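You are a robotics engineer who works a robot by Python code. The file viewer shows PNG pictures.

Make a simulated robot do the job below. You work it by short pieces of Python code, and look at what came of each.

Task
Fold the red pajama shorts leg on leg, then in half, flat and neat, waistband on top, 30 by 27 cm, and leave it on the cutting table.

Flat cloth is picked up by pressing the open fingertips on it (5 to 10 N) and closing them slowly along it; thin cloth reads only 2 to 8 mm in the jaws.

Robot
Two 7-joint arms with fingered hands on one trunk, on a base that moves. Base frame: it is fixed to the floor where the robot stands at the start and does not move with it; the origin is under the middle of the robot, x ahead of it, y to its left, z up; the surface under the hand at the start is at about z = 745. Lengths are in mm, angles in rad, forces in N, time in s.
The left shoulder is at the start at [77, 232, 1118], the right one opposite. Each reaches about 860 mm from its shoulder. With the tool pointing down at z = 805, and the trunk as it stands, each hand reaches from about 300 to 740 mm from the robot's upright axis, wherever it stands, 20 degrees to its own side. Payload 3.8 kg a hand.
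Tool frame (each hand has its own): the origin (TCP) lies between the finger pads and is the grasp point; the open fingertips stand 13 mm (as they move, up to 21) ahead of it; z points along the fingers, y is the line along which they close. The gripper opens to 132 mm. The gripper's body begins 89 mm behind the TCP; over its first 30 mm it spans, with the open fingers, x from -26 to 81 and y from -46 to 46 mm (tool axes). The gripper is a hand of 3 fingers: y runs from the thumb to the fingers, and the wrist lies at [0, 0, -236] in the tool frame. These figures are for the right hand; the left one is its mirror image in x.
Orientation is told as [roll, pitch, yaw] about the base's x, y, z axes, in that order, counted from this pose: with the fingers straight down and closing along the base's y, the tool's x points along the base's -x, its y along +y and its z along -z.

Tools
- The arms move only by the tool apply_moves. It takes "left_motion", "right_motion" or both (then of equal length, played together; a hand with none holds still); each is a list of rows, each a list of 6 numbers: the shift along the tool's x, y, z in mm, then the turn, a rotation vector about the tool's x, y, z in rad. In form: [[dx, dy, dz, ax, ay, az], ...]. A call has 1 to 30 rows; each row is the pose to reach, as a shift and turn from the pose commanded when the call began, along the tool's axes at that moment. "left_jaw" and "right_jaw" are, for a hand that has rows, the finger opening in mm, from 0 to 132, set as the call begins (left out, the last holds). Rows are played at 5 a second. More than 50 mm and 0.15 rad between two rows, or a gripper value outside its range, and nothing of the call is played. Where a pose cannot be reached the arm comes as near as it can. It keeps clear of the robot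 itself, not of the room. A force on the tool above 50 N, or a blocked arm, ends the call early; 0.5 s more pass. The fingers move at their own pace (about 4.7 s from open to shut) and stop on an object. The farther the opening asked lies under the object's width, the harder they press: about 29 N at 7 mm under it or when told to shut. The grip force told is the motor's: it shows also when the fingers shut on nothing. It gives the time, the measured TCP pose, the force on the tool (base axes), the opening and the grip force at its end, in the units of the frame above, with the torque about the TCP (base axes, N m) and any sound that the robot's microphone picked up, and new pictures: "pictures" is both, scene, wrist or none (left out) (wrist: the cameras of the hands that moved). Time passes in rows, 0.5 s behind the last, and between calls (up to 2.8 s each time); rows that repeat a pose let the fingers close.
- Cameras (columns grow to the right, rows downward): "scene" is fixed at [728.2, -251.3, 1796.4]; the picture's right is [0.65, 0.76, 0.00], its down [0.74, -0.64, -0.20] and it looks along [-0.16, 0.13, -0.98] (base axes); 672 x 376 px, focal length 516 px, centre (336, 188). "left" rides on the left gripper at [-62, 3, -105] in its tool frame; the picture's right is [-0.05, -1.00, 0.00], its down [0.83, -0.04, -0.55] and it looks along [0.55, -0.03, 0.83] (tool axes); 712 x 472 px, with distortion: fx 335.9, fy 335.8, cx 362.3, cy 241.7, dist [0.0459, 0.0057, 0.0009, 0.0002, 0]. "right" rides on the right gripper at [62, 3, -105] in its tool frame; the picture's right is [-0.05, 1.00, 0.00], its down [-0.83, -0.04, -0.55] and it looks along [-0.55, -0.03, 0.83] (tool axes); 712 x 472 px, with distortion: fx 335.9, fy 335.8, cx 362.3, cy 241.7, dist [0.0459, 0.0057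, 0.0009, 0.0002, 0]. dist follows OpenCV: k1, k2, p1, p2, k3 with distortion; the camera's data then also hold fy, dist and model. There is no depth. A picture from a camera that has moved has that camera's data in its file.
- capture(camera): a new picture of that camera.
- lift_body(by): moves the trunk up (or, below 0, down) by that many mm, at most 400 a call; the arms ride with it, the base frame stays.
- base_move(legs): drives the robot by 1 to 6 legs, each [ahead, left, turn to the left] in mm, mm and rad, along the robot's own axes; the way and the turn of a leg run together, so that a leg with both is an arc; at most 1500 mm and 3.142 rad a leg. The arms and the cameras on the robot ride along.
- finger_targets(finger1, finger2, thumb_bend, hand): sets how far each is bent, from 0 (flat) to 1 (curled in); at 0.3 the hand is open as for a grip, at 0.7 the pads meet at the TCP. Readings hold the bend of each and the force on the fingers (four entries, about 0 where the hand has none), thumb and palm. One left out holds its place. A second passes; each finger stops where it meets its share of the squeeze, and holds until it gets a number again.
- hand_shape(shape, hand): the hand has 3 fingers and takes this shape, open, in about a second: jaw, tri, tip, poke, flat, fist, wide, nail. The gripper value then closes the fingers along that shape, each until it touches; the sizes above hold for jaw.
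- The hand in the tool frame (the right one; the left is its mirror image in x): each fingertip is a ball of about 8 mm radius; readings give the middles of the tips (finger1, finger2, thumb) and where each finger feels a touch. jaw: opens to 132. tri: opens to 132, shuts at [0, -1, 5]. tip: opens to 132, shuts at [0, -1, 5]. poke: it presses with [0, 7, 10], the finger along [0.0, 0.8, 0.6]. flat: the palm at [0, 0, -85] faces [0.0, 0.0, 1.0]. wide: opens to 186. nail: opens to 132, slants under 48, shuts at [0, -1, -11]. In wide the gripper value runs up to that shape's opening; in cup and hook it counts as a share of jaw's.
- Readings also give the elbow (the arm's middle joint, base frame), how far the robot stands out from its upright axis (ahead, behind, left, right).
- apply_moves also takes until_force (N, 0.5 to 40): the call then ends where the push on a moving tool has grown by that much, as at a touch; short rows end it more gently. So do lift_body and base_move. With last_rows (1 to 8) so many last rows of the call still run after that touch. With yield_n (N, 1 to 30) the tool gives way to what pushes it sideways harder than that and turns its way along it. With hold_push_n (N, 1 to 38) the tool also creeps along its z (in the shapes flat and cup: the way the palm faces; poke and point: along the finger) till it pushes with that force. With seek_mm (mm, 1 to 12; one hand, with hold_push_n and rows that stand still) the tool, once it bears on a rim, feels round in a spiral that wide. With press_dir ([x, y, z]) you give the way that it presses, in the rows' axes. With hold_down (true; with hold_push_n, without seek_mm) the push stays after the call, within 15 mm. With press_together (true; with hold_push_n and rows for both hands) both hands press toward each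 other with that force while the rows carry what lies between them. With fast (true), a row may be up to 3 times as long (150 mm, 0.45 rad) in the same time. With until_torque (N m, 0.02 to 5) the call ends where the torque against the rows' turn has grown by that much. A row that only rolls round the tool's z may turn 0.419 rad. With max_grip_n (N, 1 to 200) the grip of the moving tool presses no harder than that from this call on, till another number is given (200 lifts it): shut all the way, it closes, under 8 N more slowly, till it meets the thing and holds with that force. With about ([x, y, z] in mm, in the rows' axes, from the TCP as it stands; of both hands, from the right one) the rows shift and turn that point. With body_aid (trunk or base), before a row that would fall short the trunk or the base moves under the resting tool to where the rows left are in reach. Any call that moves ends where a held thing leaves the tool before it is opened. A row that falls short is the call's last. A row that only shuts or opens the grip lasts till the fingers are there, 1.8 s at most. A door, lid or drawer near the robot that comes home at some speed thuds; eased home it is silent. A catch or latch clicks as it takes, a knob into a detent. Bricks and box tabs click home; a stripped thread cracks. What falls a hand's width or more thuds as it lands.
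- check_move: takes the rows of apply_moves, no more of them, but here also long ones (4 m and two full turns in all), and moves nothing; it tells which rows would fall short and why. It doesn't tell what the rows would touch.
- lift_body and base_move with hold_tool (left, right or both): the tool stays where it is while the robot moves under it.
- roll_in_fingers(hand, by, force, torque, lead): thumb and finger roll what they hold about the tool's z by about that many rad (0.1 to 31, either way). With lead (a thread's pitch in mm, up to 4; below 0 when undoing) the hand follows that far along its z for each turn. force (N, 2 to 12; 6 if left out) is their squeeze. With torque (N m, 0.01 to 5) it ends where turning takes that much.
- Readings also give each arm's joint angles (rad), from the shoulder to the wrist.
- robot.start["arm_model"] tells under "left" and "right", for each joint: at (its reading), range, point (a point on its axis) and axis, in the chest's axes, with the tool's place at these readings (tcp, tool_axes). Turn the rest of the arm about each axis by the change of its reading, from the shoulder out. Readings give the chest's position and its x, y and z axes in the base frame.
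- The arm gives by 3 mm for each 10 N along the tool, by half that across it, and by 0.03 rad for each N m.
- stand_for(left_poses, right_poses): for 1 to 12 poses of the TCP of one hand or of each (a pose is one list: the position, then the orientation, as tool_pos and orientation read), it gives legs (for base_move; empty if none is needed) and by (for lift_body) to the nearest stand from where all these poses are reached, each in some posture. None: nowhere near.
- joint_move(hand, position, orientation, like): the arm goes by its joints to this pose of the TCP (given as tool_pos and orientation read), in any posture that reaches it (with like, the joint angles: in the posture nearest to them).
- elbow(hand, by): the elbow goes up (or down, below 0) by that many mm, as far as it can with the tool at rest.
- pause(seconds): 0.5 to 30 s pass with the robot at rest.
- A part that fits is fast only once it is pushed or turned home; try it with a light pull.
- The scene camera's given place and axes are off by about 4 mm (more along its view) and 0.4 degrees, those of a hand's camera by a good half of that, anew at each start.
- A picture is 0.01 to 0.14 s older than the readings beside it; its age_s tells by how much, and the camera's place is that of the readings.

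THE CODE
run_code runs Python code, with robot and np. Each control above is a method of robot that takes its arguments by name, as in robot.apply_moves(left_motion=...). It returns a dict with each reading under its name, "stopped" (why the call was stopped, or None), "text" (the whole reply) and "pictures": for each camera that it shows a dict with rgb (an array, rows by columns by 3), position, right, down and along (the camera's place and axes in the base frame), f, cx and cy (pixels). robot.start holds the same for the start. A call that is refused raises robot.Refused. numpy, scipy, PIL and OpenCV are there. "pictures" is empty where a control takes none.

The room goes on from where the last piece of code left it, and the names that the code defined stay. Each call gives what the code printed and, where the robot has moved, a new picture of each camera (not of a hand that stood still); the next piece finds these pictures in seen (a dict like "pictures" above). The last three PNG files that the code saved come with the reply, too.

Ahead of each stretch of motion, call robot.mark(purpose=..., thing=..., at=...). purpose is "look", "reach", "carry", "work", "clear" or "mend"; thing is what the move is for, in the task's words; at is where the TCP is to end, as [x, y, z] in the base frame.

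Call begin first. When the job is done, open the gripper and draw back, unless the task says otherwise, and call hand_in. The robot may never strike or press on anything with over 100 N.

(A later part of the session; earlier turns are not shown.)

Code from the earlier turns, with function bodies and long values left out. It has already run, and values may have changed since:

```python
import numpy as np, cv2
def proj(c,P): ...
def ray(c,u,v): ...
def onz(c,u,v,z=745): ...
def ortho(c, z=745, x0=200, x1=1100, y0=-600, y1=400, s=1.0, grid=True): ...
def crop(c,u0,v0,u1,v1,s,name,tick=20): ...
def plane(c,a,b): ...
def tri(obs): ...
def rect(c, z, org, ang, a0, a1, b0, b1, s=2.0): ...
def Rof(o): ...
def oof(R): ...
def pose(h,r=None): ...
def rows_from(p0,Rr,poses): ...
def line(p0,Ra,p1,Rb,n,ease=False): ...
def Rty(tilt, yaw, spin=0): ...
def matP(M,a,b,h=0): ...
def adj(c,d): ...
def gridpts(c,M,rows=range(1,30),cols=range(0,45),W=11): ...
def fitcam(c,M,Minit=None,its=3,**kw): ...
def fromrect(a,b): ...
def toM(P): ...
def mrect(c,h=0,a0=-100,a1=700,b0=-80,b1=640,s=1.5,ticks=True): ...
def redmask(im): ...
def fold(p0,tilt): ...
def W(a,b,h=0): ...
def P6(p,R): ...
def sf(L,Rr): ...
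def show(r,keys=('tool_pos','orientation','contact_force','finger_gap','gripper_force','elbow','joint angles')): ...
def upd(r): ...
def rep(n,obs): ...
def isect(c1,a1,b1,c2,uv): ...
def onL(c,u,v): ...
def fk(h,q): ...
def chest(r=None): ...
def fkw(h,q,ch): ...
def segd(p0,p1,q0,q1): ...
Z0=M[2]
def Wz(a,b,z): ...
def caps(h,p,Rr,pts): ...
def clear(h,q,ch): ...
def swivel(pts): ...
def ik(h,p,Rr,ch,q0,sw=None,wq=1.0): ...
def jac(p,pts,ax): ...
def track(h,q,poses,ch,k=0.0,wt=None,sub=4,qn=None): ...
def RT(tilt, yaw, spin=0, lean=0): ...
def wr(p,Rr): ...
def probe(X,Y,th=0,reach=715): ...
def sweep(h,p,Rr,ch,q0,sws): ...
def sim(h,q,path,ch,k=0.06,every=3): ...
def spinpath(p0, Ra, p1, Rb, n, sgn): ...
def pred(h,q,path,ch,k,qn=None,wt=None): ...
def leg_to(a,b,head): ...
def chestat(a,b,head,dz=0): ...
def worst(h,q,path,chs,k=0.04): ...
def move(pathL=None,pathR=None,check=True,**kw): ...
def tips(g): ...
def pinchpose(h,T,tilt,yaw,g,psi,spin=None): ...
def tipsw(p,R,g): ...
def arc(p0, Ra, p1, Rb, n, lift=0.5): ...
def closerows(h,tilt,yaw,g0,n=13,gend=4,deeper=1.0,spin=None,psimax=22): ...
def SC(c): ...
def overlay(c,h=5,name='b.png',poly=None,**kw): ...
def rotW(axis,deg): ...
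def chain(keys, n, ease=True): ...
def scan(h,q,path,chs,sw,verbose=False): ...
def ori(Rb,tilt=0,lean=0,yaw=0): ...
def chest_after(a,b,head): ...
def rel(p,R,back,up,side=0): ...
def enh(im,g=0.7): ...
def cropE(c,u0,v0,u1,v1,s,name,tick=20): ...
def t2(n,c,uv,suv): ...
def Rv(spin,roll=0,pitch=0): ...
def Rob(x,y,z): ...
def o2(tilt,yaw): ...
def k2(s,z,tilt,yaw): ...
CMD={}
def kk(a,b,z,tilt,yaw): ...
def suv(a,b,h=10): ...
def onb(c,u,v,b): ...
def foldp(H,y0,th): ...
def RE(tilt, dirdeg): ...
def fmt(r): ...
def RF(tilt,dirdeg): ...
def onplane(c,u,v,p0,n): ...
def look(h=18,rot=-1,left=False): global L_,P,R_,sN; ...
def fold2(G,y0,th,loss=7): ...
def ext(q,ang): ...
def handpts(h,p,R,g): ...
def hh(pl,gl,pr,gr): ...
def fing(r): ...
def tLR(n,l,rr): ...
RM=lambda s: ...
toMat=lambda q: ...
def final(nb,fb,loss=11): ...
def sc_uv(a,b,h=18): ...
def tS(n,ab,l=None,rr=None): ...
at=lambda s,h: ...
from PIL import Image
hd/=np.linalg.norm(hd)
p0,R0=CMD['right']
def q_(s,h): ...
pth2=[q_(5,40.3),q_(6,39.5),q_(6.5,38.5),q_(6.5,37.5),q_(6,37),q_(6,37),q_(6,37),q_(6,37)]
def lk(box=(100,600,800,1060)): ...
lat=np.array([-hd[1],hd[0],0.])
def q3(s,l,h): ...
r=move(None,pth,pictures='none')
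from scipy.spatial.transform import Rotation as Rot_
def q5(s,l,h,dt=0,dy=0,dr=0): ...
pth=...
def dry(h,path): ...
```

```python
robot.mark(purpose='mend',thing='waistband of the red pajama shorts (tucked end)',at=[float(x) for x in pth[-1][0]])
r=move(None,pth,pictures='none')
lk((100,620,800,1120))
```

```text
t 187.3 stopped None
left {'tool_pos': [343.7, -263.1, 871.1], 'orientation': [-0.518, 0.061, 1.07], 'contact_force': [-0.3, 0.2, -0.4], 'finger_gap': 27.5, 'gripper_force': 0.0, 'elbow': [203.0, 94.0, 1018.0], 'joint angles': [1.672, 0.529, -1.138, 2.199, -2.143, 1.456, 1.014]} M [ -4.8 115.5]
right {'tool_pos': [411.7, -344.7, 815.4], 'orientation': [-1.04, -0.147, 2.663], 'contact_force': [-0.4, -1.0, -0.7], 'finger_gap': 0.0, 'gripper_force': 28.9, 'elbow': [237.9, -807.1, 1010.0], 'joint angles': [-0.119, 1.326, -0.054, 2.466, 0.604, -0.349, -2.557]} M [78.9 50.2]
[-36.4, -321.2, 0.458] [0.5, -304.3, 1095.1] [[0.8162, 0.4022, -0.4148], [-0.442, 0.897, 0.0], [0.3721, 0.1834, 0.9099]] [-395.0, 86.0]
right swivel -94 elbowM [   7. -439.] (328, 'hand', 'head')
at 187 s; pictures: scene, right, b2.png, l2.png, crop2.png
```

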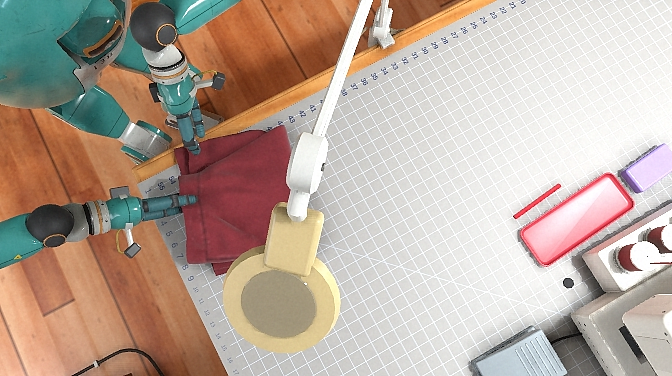

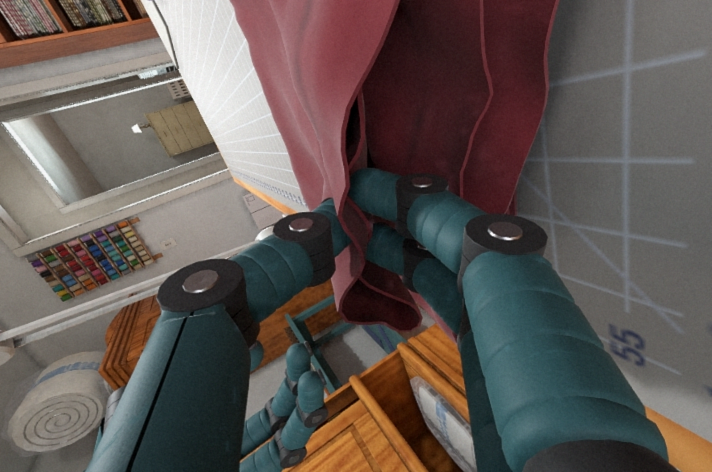

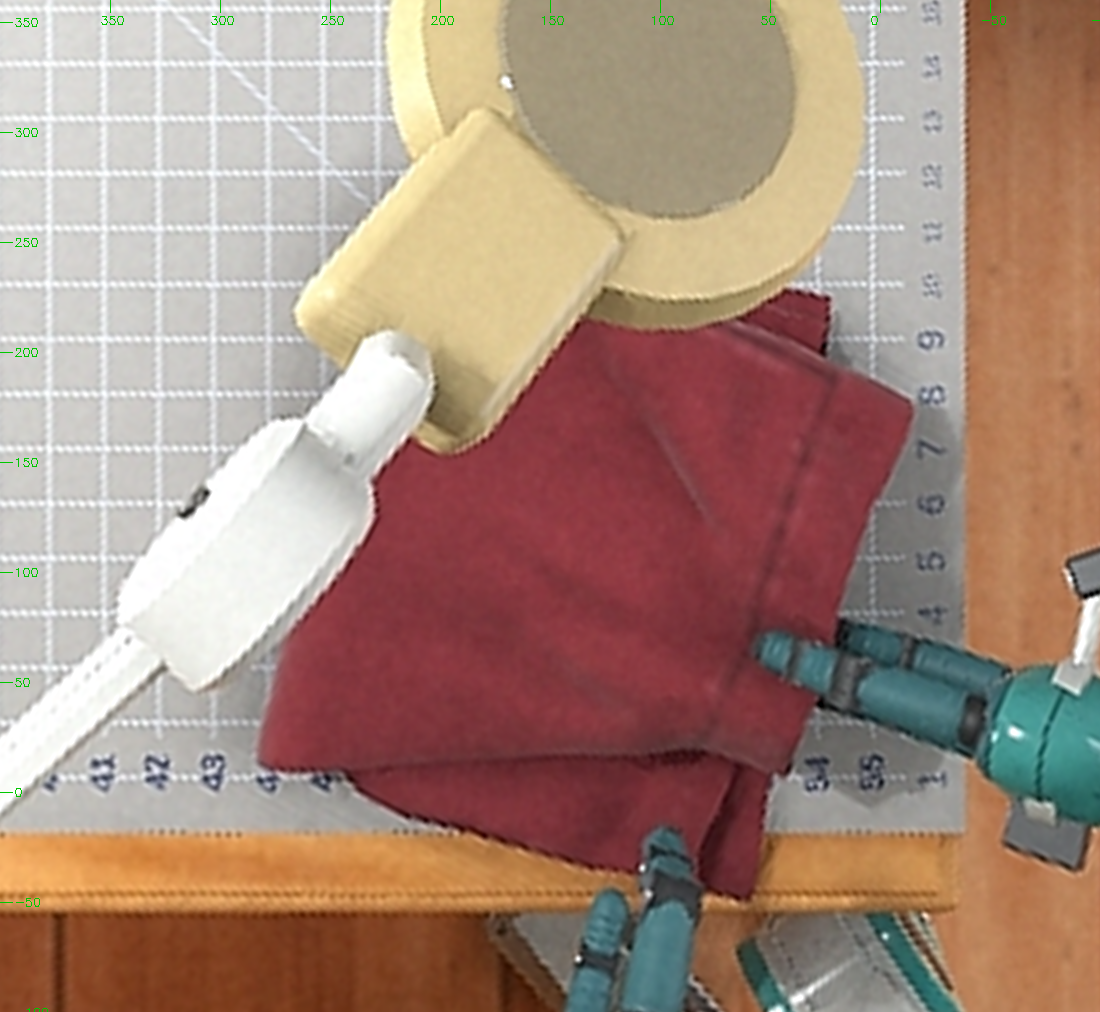

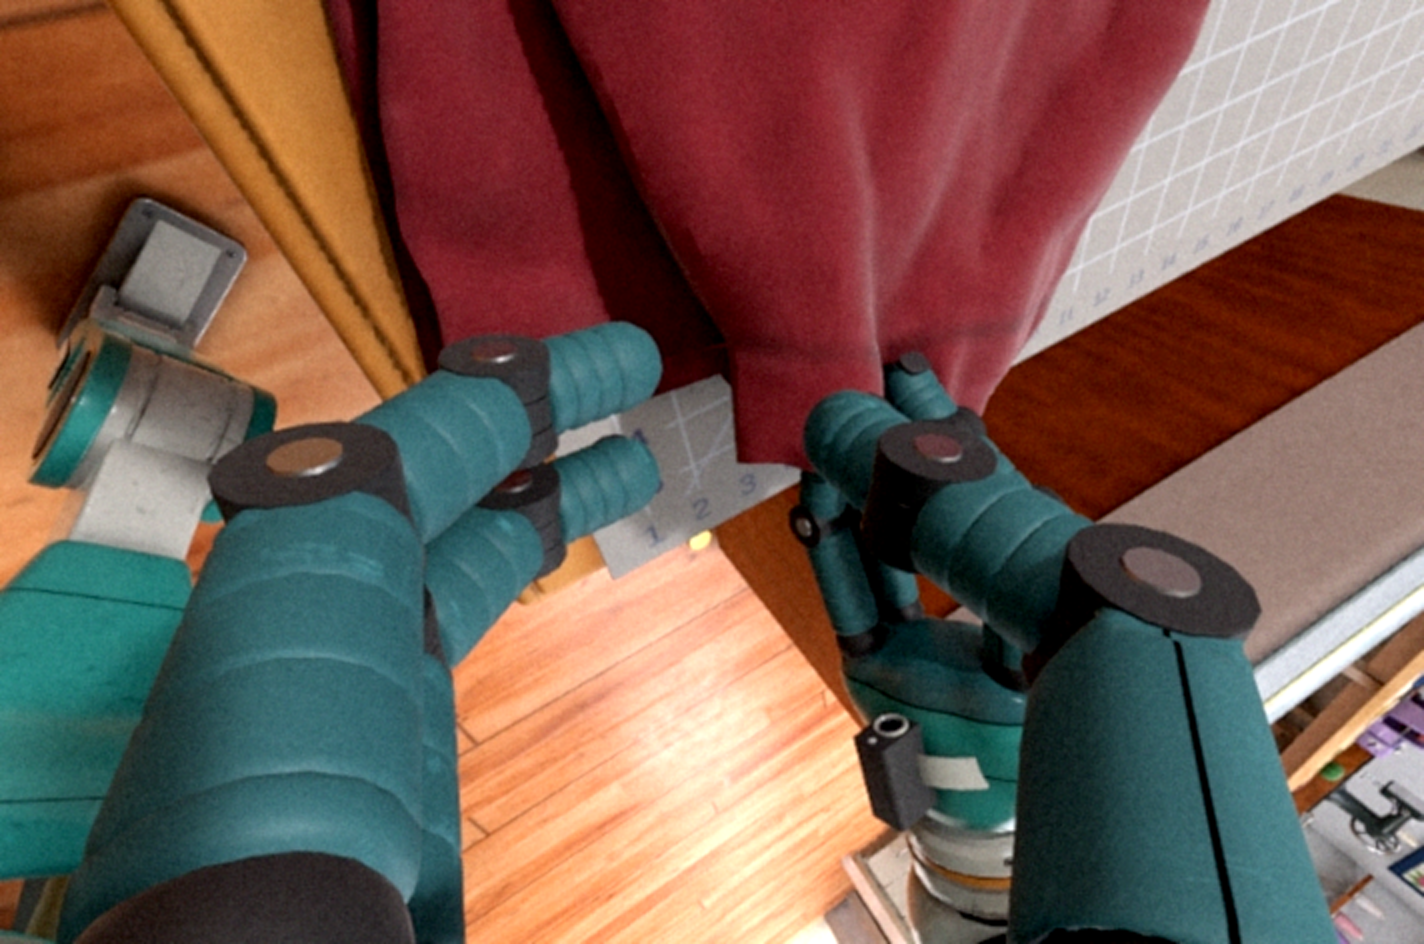

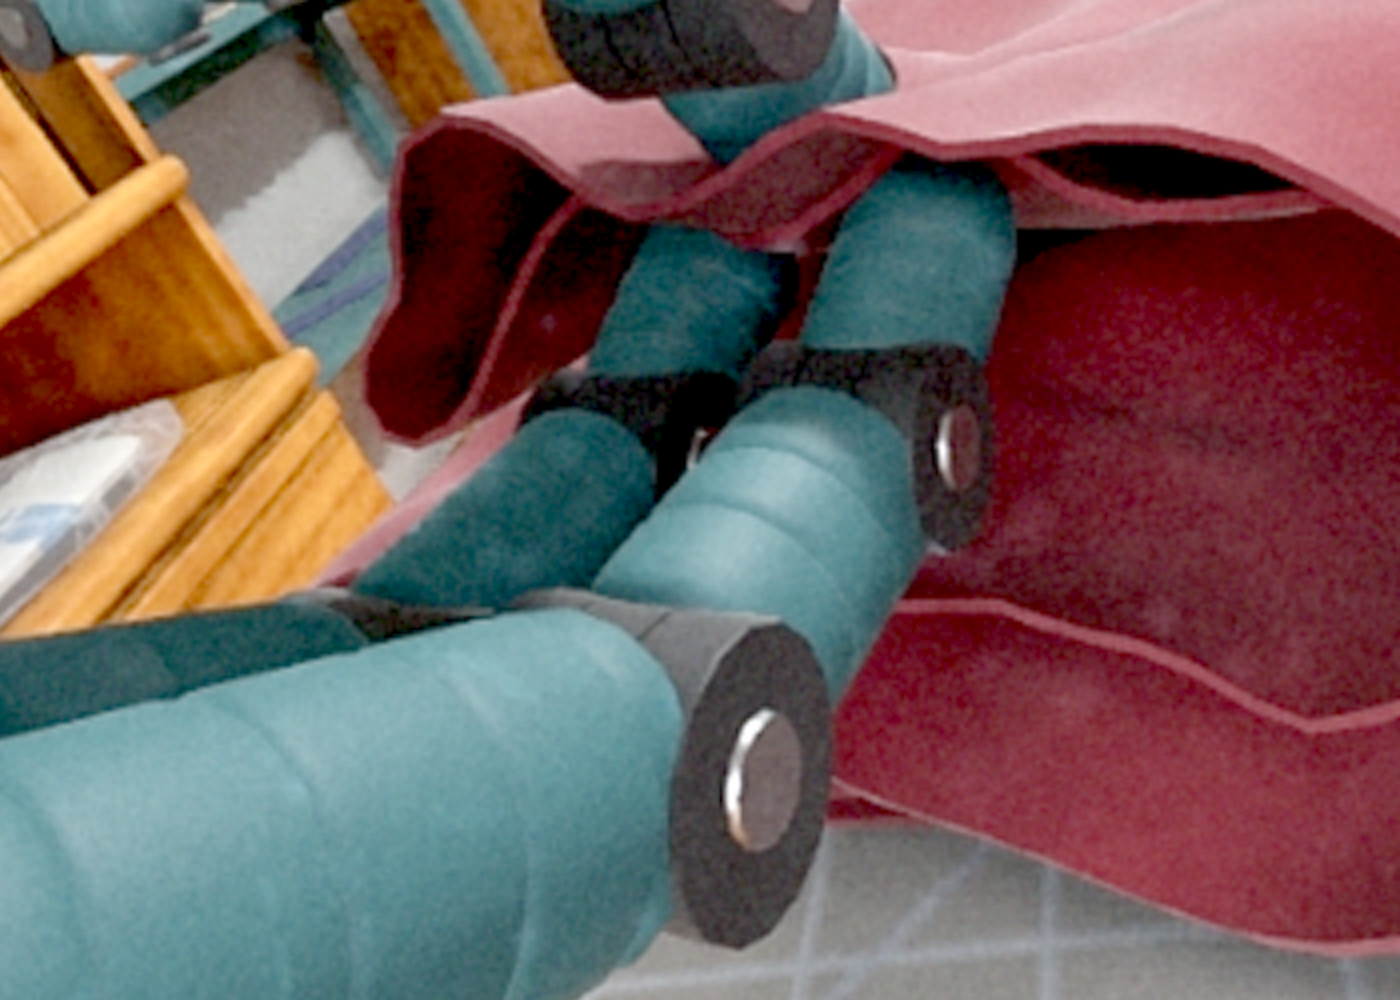

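```python
ims=[robot.capture(camera='left')['pictures']['left']['rgb'].astype(float) for _ in range(6)]
A=np.mean(ims,0)
c=A[20:260,240:460]
c=255*np.clip(c/160,0,1)**0.5
Image.fromarray(c.astype(np.uint8)).resize((1100,1200),Image.LANCZOS).save('crop1.png')
ims=[robot.capture(camera='right')['pictures']['right']['rgb'].astype(float) for _ in range(6)]
A=np.rot90(np.mean(ims,0),-1)
print(A.shape)
c=A[300:600,100:472]
c=255*np.clip(c/200,0,1)**0.5
Image.fromarray(c.astype(np.uint8)).resize((372*4,300*4),Image.LANCZOS).save('crop2.png')
```

```text
(712, 472, 3)
at 187 s; pictures: crop1.png, crop2.png
```

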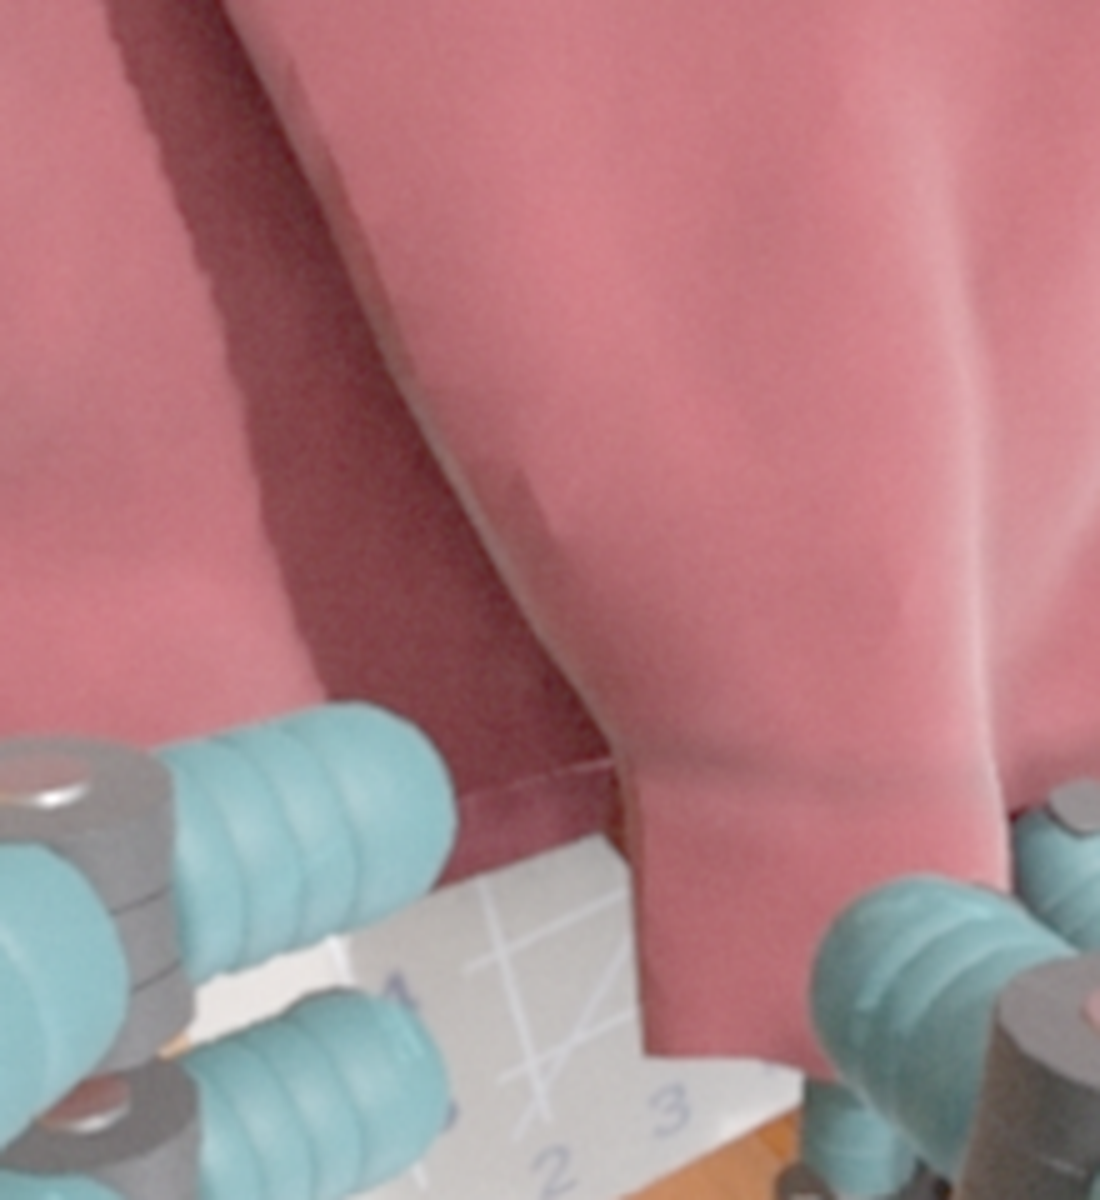

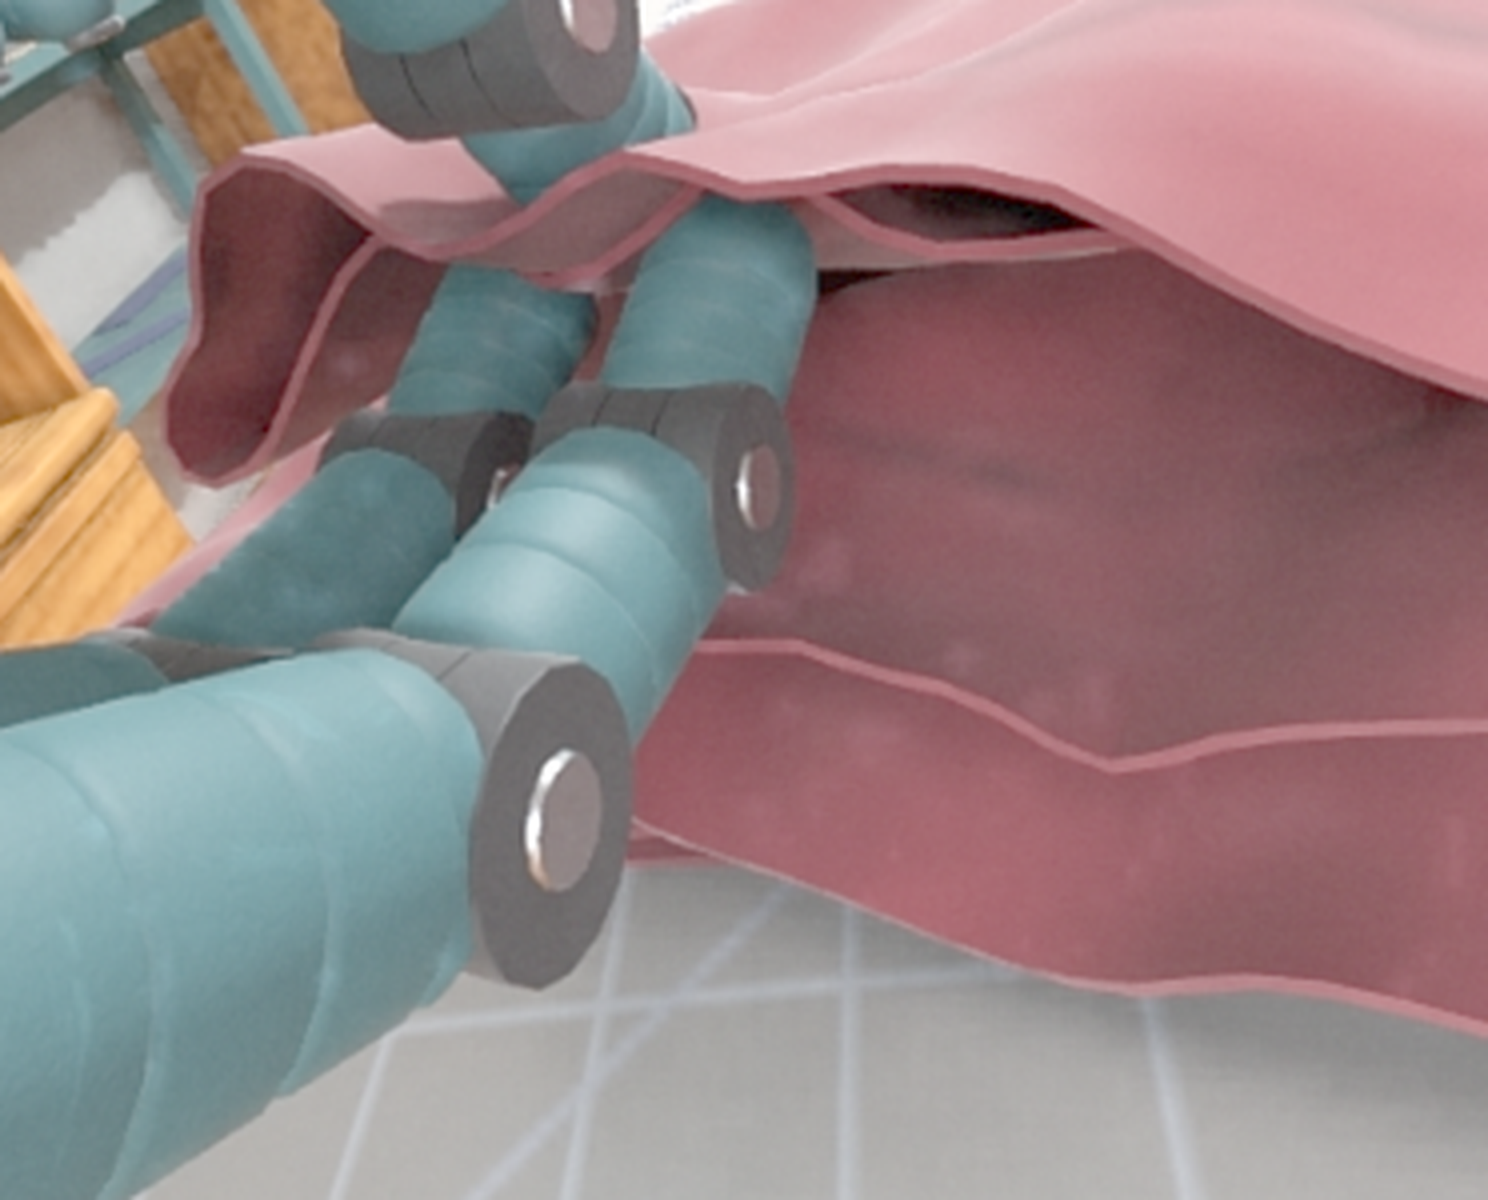

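```python
import cv2
def ray(c,u,v):
    K=np.array([[c['f'],0,c['cx']],[0,c.get('fy',c['f']),c['cy']],[0,0,1.]])
    if 'dist' in c and c['dist'] is not None:
        x,y=cv2.undistortPoints(np.array([[[u,v]]],float),K,np.array(c['dist'],float))[0,0]
    else: x,y=(u-c['cx'])/c['f'],(v-c['cy'])/c['f']
    d=np.array(c['right'])*x+np.array(c['down'])*y+np.array(c['along'])
    return np.array(c['position'],float),d
def hit(c,u,v,h):
    o,d=ray(c,u,v); t=(Z0+h-o[2])/d[2]; return np.round(toM(o+t*d),0)
cl=robot.capture(camera='left')['pictures']['left']; cr=robot.capture(camera='right')['pictures']['right']
print(np.round(toM(np.array(cl['position']))), cl['position'][2]-Z0)
for (x,y) in [(600,835),(630,870),(610,765),(645,1055),(400,370)]:
    u,v=240+x/5-0.5,20+y/5-0.5
    print((x,y),[ (h,hit(cl,u,v,h).tolist()) for h in (3,10,15,20,25,30,45)])
print(np.round(toM(np.array(cr['position']))), cr['position'][2]-Z0)
for (x,y) in [(700,645),(800,645),(1110,768),(635,820),(1080,985),(630,862)]:
    col,row=100+x/4-0.5,300+y/4-0.5
    u,v=row,471-col
    print((x,y),[ (h,hit(cr,u,v,h).tolist()) for h in (3,10,15,20,25,30,35)])
```

```text
[-37. 196.] 209.31861019421012
(600, 835) [(3, [49.0, 40.0]), (10, [46.0, 45.0]), (15, [44.0, 49.0]), (20, [42.0, 52.0]), (25, [39.0, 56.0]), (30, [37.0, 60.0]), (45, [31.0, 71.0])]
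(630, 870) [(3, [53.0, 31.0]), (10, [50.0, 36.0]), (15, [47.0, 40.0]), (20, [45.0, 44.0]), (25, [43.0, 48.0]), (30, [41.0, 52.0]), (45, [34.0, 64.0])]
(610, 765) [(3, [53.0, 51.0]), (10, [50.0, 56.0]), (15, [47.0, 59.0]), (20, [45.0, 63.0]), (25, [43.0, 66.0]), (30, [41.0, 70.0]), (45, [34.0, 80.0])]
(645, 1055) [(3, [48.0, -9.0]), (10, [45.0, -2.0]), (15, [43.0, 3.0]), (20, [41.0, 8.0]), (25, [39.0, 13.0]), (30, [37.0, 18.0]), (45, [31.0, 33.0])]
(400, 370) [(3, [35.0, 118.0]), (10, [33.0, 120.0]), (15, [31.0, 122.0]), (20, [29.0, 124.0]), (25, [27.0, 126.0]), (30, [26.0, 128.0]), (45, [20.0, 133.0])]
[122. -56.] 109.51861019421005
(700, 645) [(3, [59.0, 76.0]), (10, [63.0, 68.0]), (15, [66.0, 61.0]), (20, [69.0, 55.0]), (25, [72.0, 49.0]), (30, [75.0, 43.0]), (35, [78.0, 37.0])]
(800, 645) [(3, [73.0, 73.0]), (10, [76.0, 64.0]), (15, [78.0, 58.0]), (20, [80.0, 52.0]), (25, [83.0, 46.0]), (30, [85.0, 40.0]), (35, [87.0, 34.0])]
(1110, 768) [(3, [105.0, 48.0]), (10, [106.0, 41.0]), (15, [107.0, 36.0]), (20, [108.0, 31.0]), (25, [108.0, 26.0]), (30, [109.0, 21.0]), (35, [110.0, 17.0])]
(635, 820) [(3, [54.0, 50.0]), (10, [59.0, 43.0]), (15, [62.0, 38.0]), (20, [65.0, 33.0]), (25, [68.0, 28.0]), (30, [72.0, 23.0]), (35, [75.0, 18.0])]
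(1080, 985) [(3, [99.0, 26.0]), (10, [101.0, 21.0]), (15, [102.0, 17.0]), (20, [103.0, 13.0]), (25, [104.0, 9.0]), (30, [105.0, 5.0]), (35, [106.0, 1.0])]
(630, 862) [(3, [55.0, 44.0]), (10, [59.0, 37.0]), (15, [62.0, 33.0]), (20, [66.0, 28.0]), (25, [69.0, 23.0]), (30, [72.0, 19.0]), (35, [75.0, 14.0])]
at 187 s; pictures: none, as the robot has not moved
```

```python
pth=[q5(-2.3,8.5,67,10,3,1),q5(-3,9,62.5,10,3,3),q5(-3.8,8,57,10,2.5,5),q5(-4.5,6,52,10,2,6),q5(-5,3.5,48,10,1.5,6),q5(-5,1.5,46,10,1,6),q5(-5,1,45.5,10,1,6)]
dry('right',pth)
robot.mark(purpose='mend',thing='waistband of the red pajama shorts',at=[float(x) for x in pth[-1][0]])
r=move(None,pth,pictures='none')
lk((100,620,800,1120))
```

```text
every row is in reach
right fingertips at the last pose, as now bent (base frame): [[427.0, -353.0, 783.0], [406.0, -342.0, 787.0], [422.0, -344.0, 796.0]]
t 189.0 stopped None
left {'tool_pos': [343.6, -263.2, 871.2], 'orientation': [-0.518, 0.061, 1.07], 'contact_force': [-0.3, 0.4, -0.3], 'finger_gap': 27.5, 'gripper_force': 0.1, 'elbow': [203.0, 94.0, 1018.0], 'joint angles': [1.674, 0.529, -1.138, 2.199, -2.143, 1.456, 1.014]} M [ -4.9 115.4]
right {'tool_pos': [416.1, -350.4, 792.2], 'orientation': [-1.033, -0.251, 2.63], 'contact_force': [-0.6, -1.2, -0.3], 'finger_gap': 0.0, 'gripper_force': 29.4, 'elbow': [241.1, -805.1, 1009.3], 'joint angles': [-0.098, 1.335, -0.133, 2.384, 0.653, -0.25, -2.536]} M [84.4 45.5]
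[-36.4, -321.2, 0.458] [0.4, -304.3, 1095.2] [[0.8162, 0.4022, -0.4147], [-0.442, 0.897, 0.0], [0.372, 0.1833, 0.9099]] [-395.0, 86.0]
right swivel -97 elbowM [  10. -436.] (342, 'hand', 'head')
at 189 s; pictures: scene, right, b2.png, l2.png, crop2.png
```

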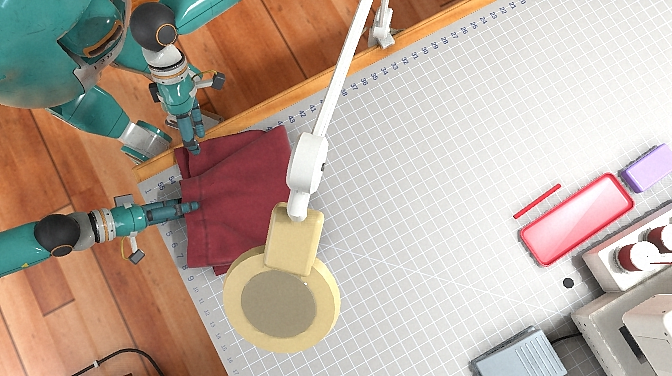

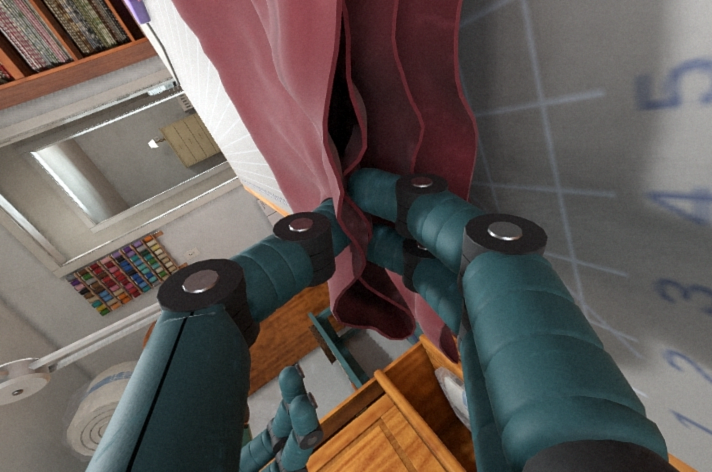

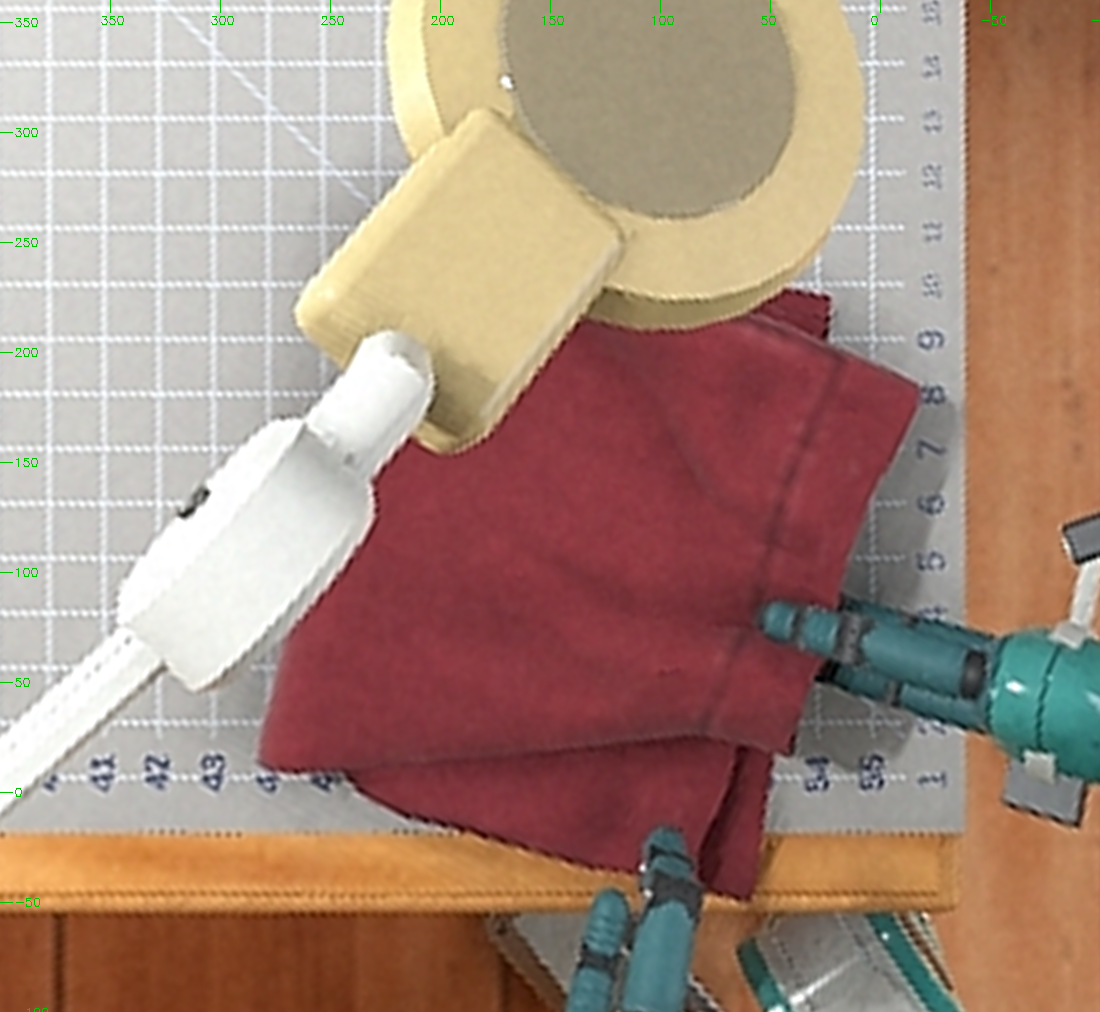

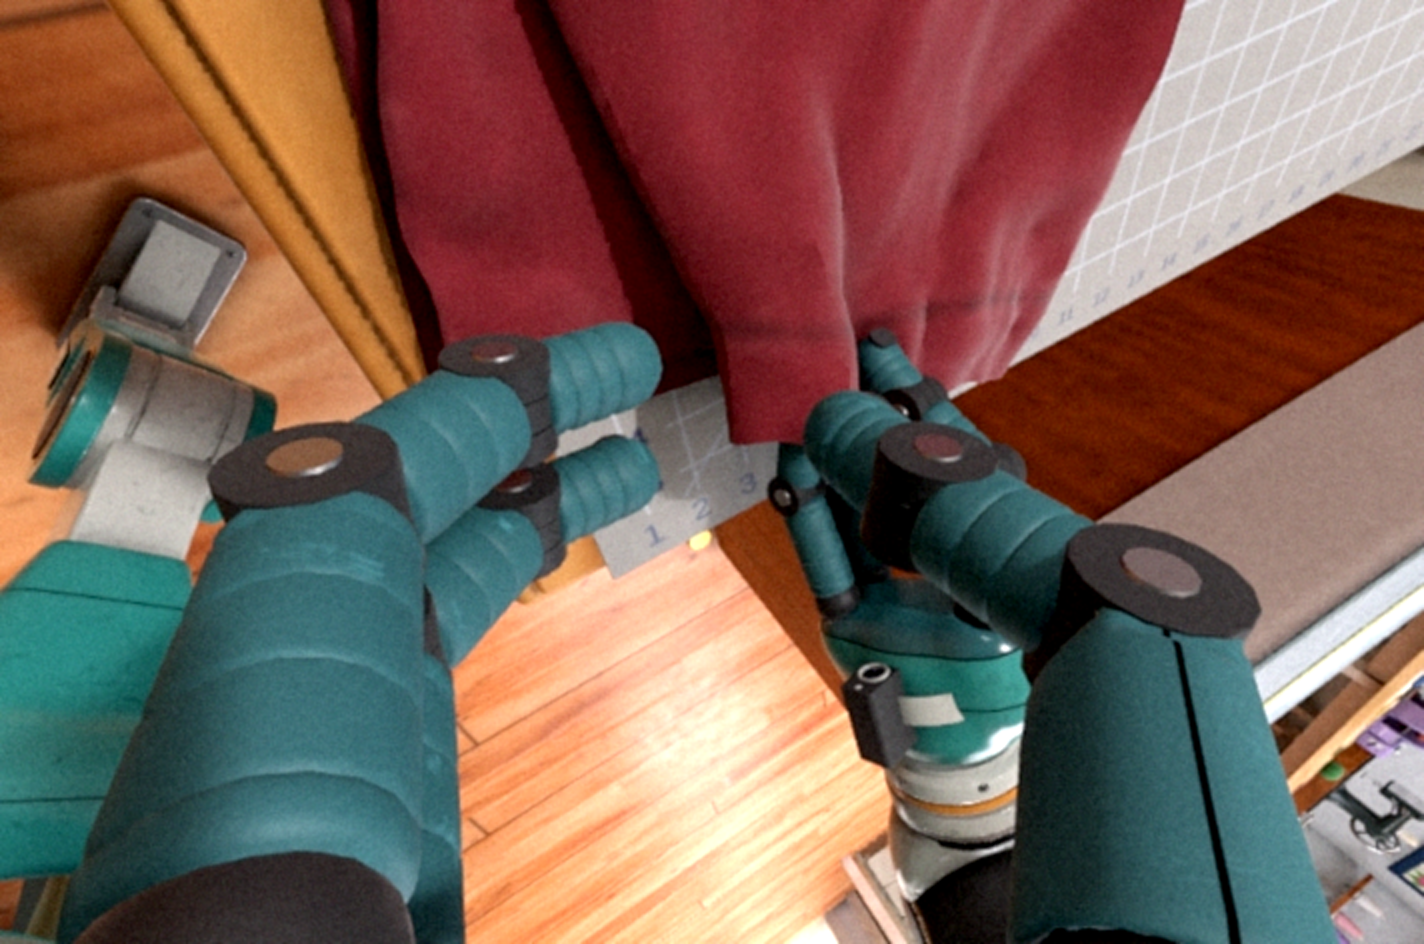

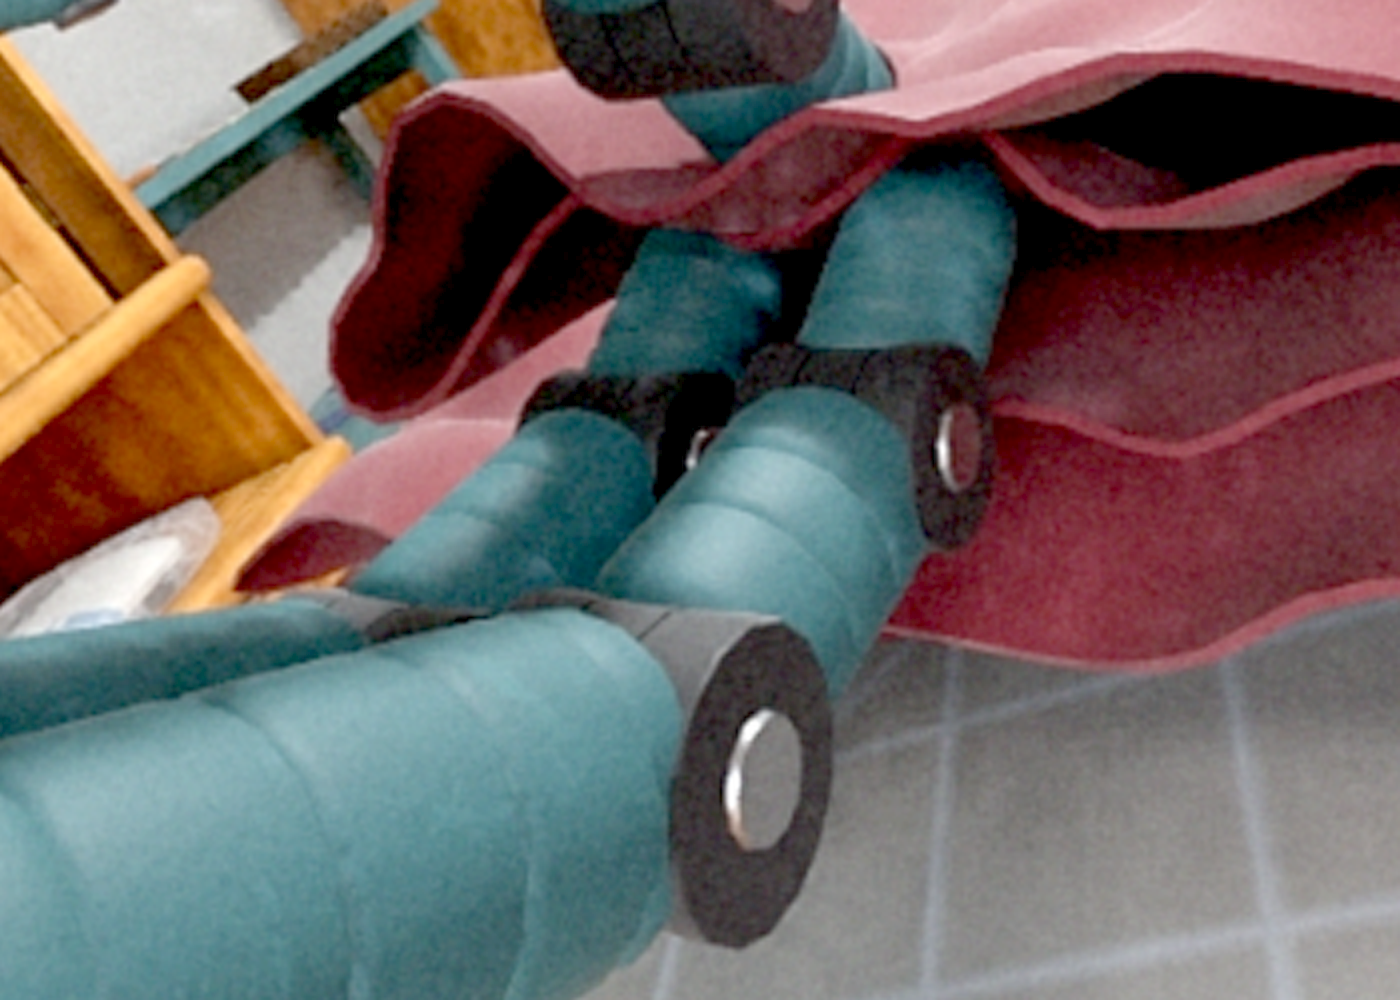

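```python
pth=[q5(-5.5,1,44.5,10,1,5),q5(-6,1,44,10,1,4),q5(-6,1,44,10,1,3),q5(-6,1,44.5,10,1,2),q5(-7,1,45,10,1,1),q5(-11,1,45,10,1,0),q5(-18,0,44.5,10,0.5,0),q5(-27,-2,44,10,0,0),q5(-37,-4,44,10,0,0),q5(-46,-6,45,10,0,0),q5(-52,-8,46,10,0,0)]
dry('right',pth)
robot.mark(purpose='clear',thing='red pajama shorts',at=[float(x) for x in pth[-1][0]])
r=move(None,pth,right_jaw=22,pictures='none')
lk((100,560,900,1060))
```

```text
every row is in reach
right fingertips at the last pose, as now bent (base frame): [[416.0, -400.0, 784.0], [394.0, -389.0, 786.0], [409.0, -390.0, 797.0]]
t 191.6 stopped None
left {'tool_pos': [343.7, -263.2, 871.1], 'orientation': [-0.518, 0.061, 1.07], 'contact_force': [-0.3, 0.3, -0.4], 'finger_gap': 27.5, 'gripper_force': 0.1, 'elbow': [203.0, 94.0, 1018.0], 'joint angles': [1.672, 0.529, -1.138, 2.199, -2.145, 1.456, 1.014]} M [ -4.8 115.4]
right {'tool_pos': [404.2, -396.8, 792.6], 'orientation': [-1.042, -0.148, 2.618], 'contact_force': [-0.4, -1.1, -0.3], 'finger_gap': 22.4, 'gripper_force': 0.1, 'elbow': [198.0, -825.9, 1037.0], 'joint angles': [-0.393, 1.321, 0.061, 2.414, 0.532, -0.157, -2.566]} M [82.6 -2.3]
[-36.4, -321.2, 0.458] [0.4, -304.3, 1095.2] [[0.8162, 0.4022, -0.4147], [-0.442, 0.897, 0.0], [0.372, 0.1833, 0.9099]] [-395.0, 86.0]
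right swivel -105 elbowM [ -28. -465.] (360, 'fingers', 'head')
at 192 s; pictures: scene, right, b2.png, l2.png, crop2.png
```

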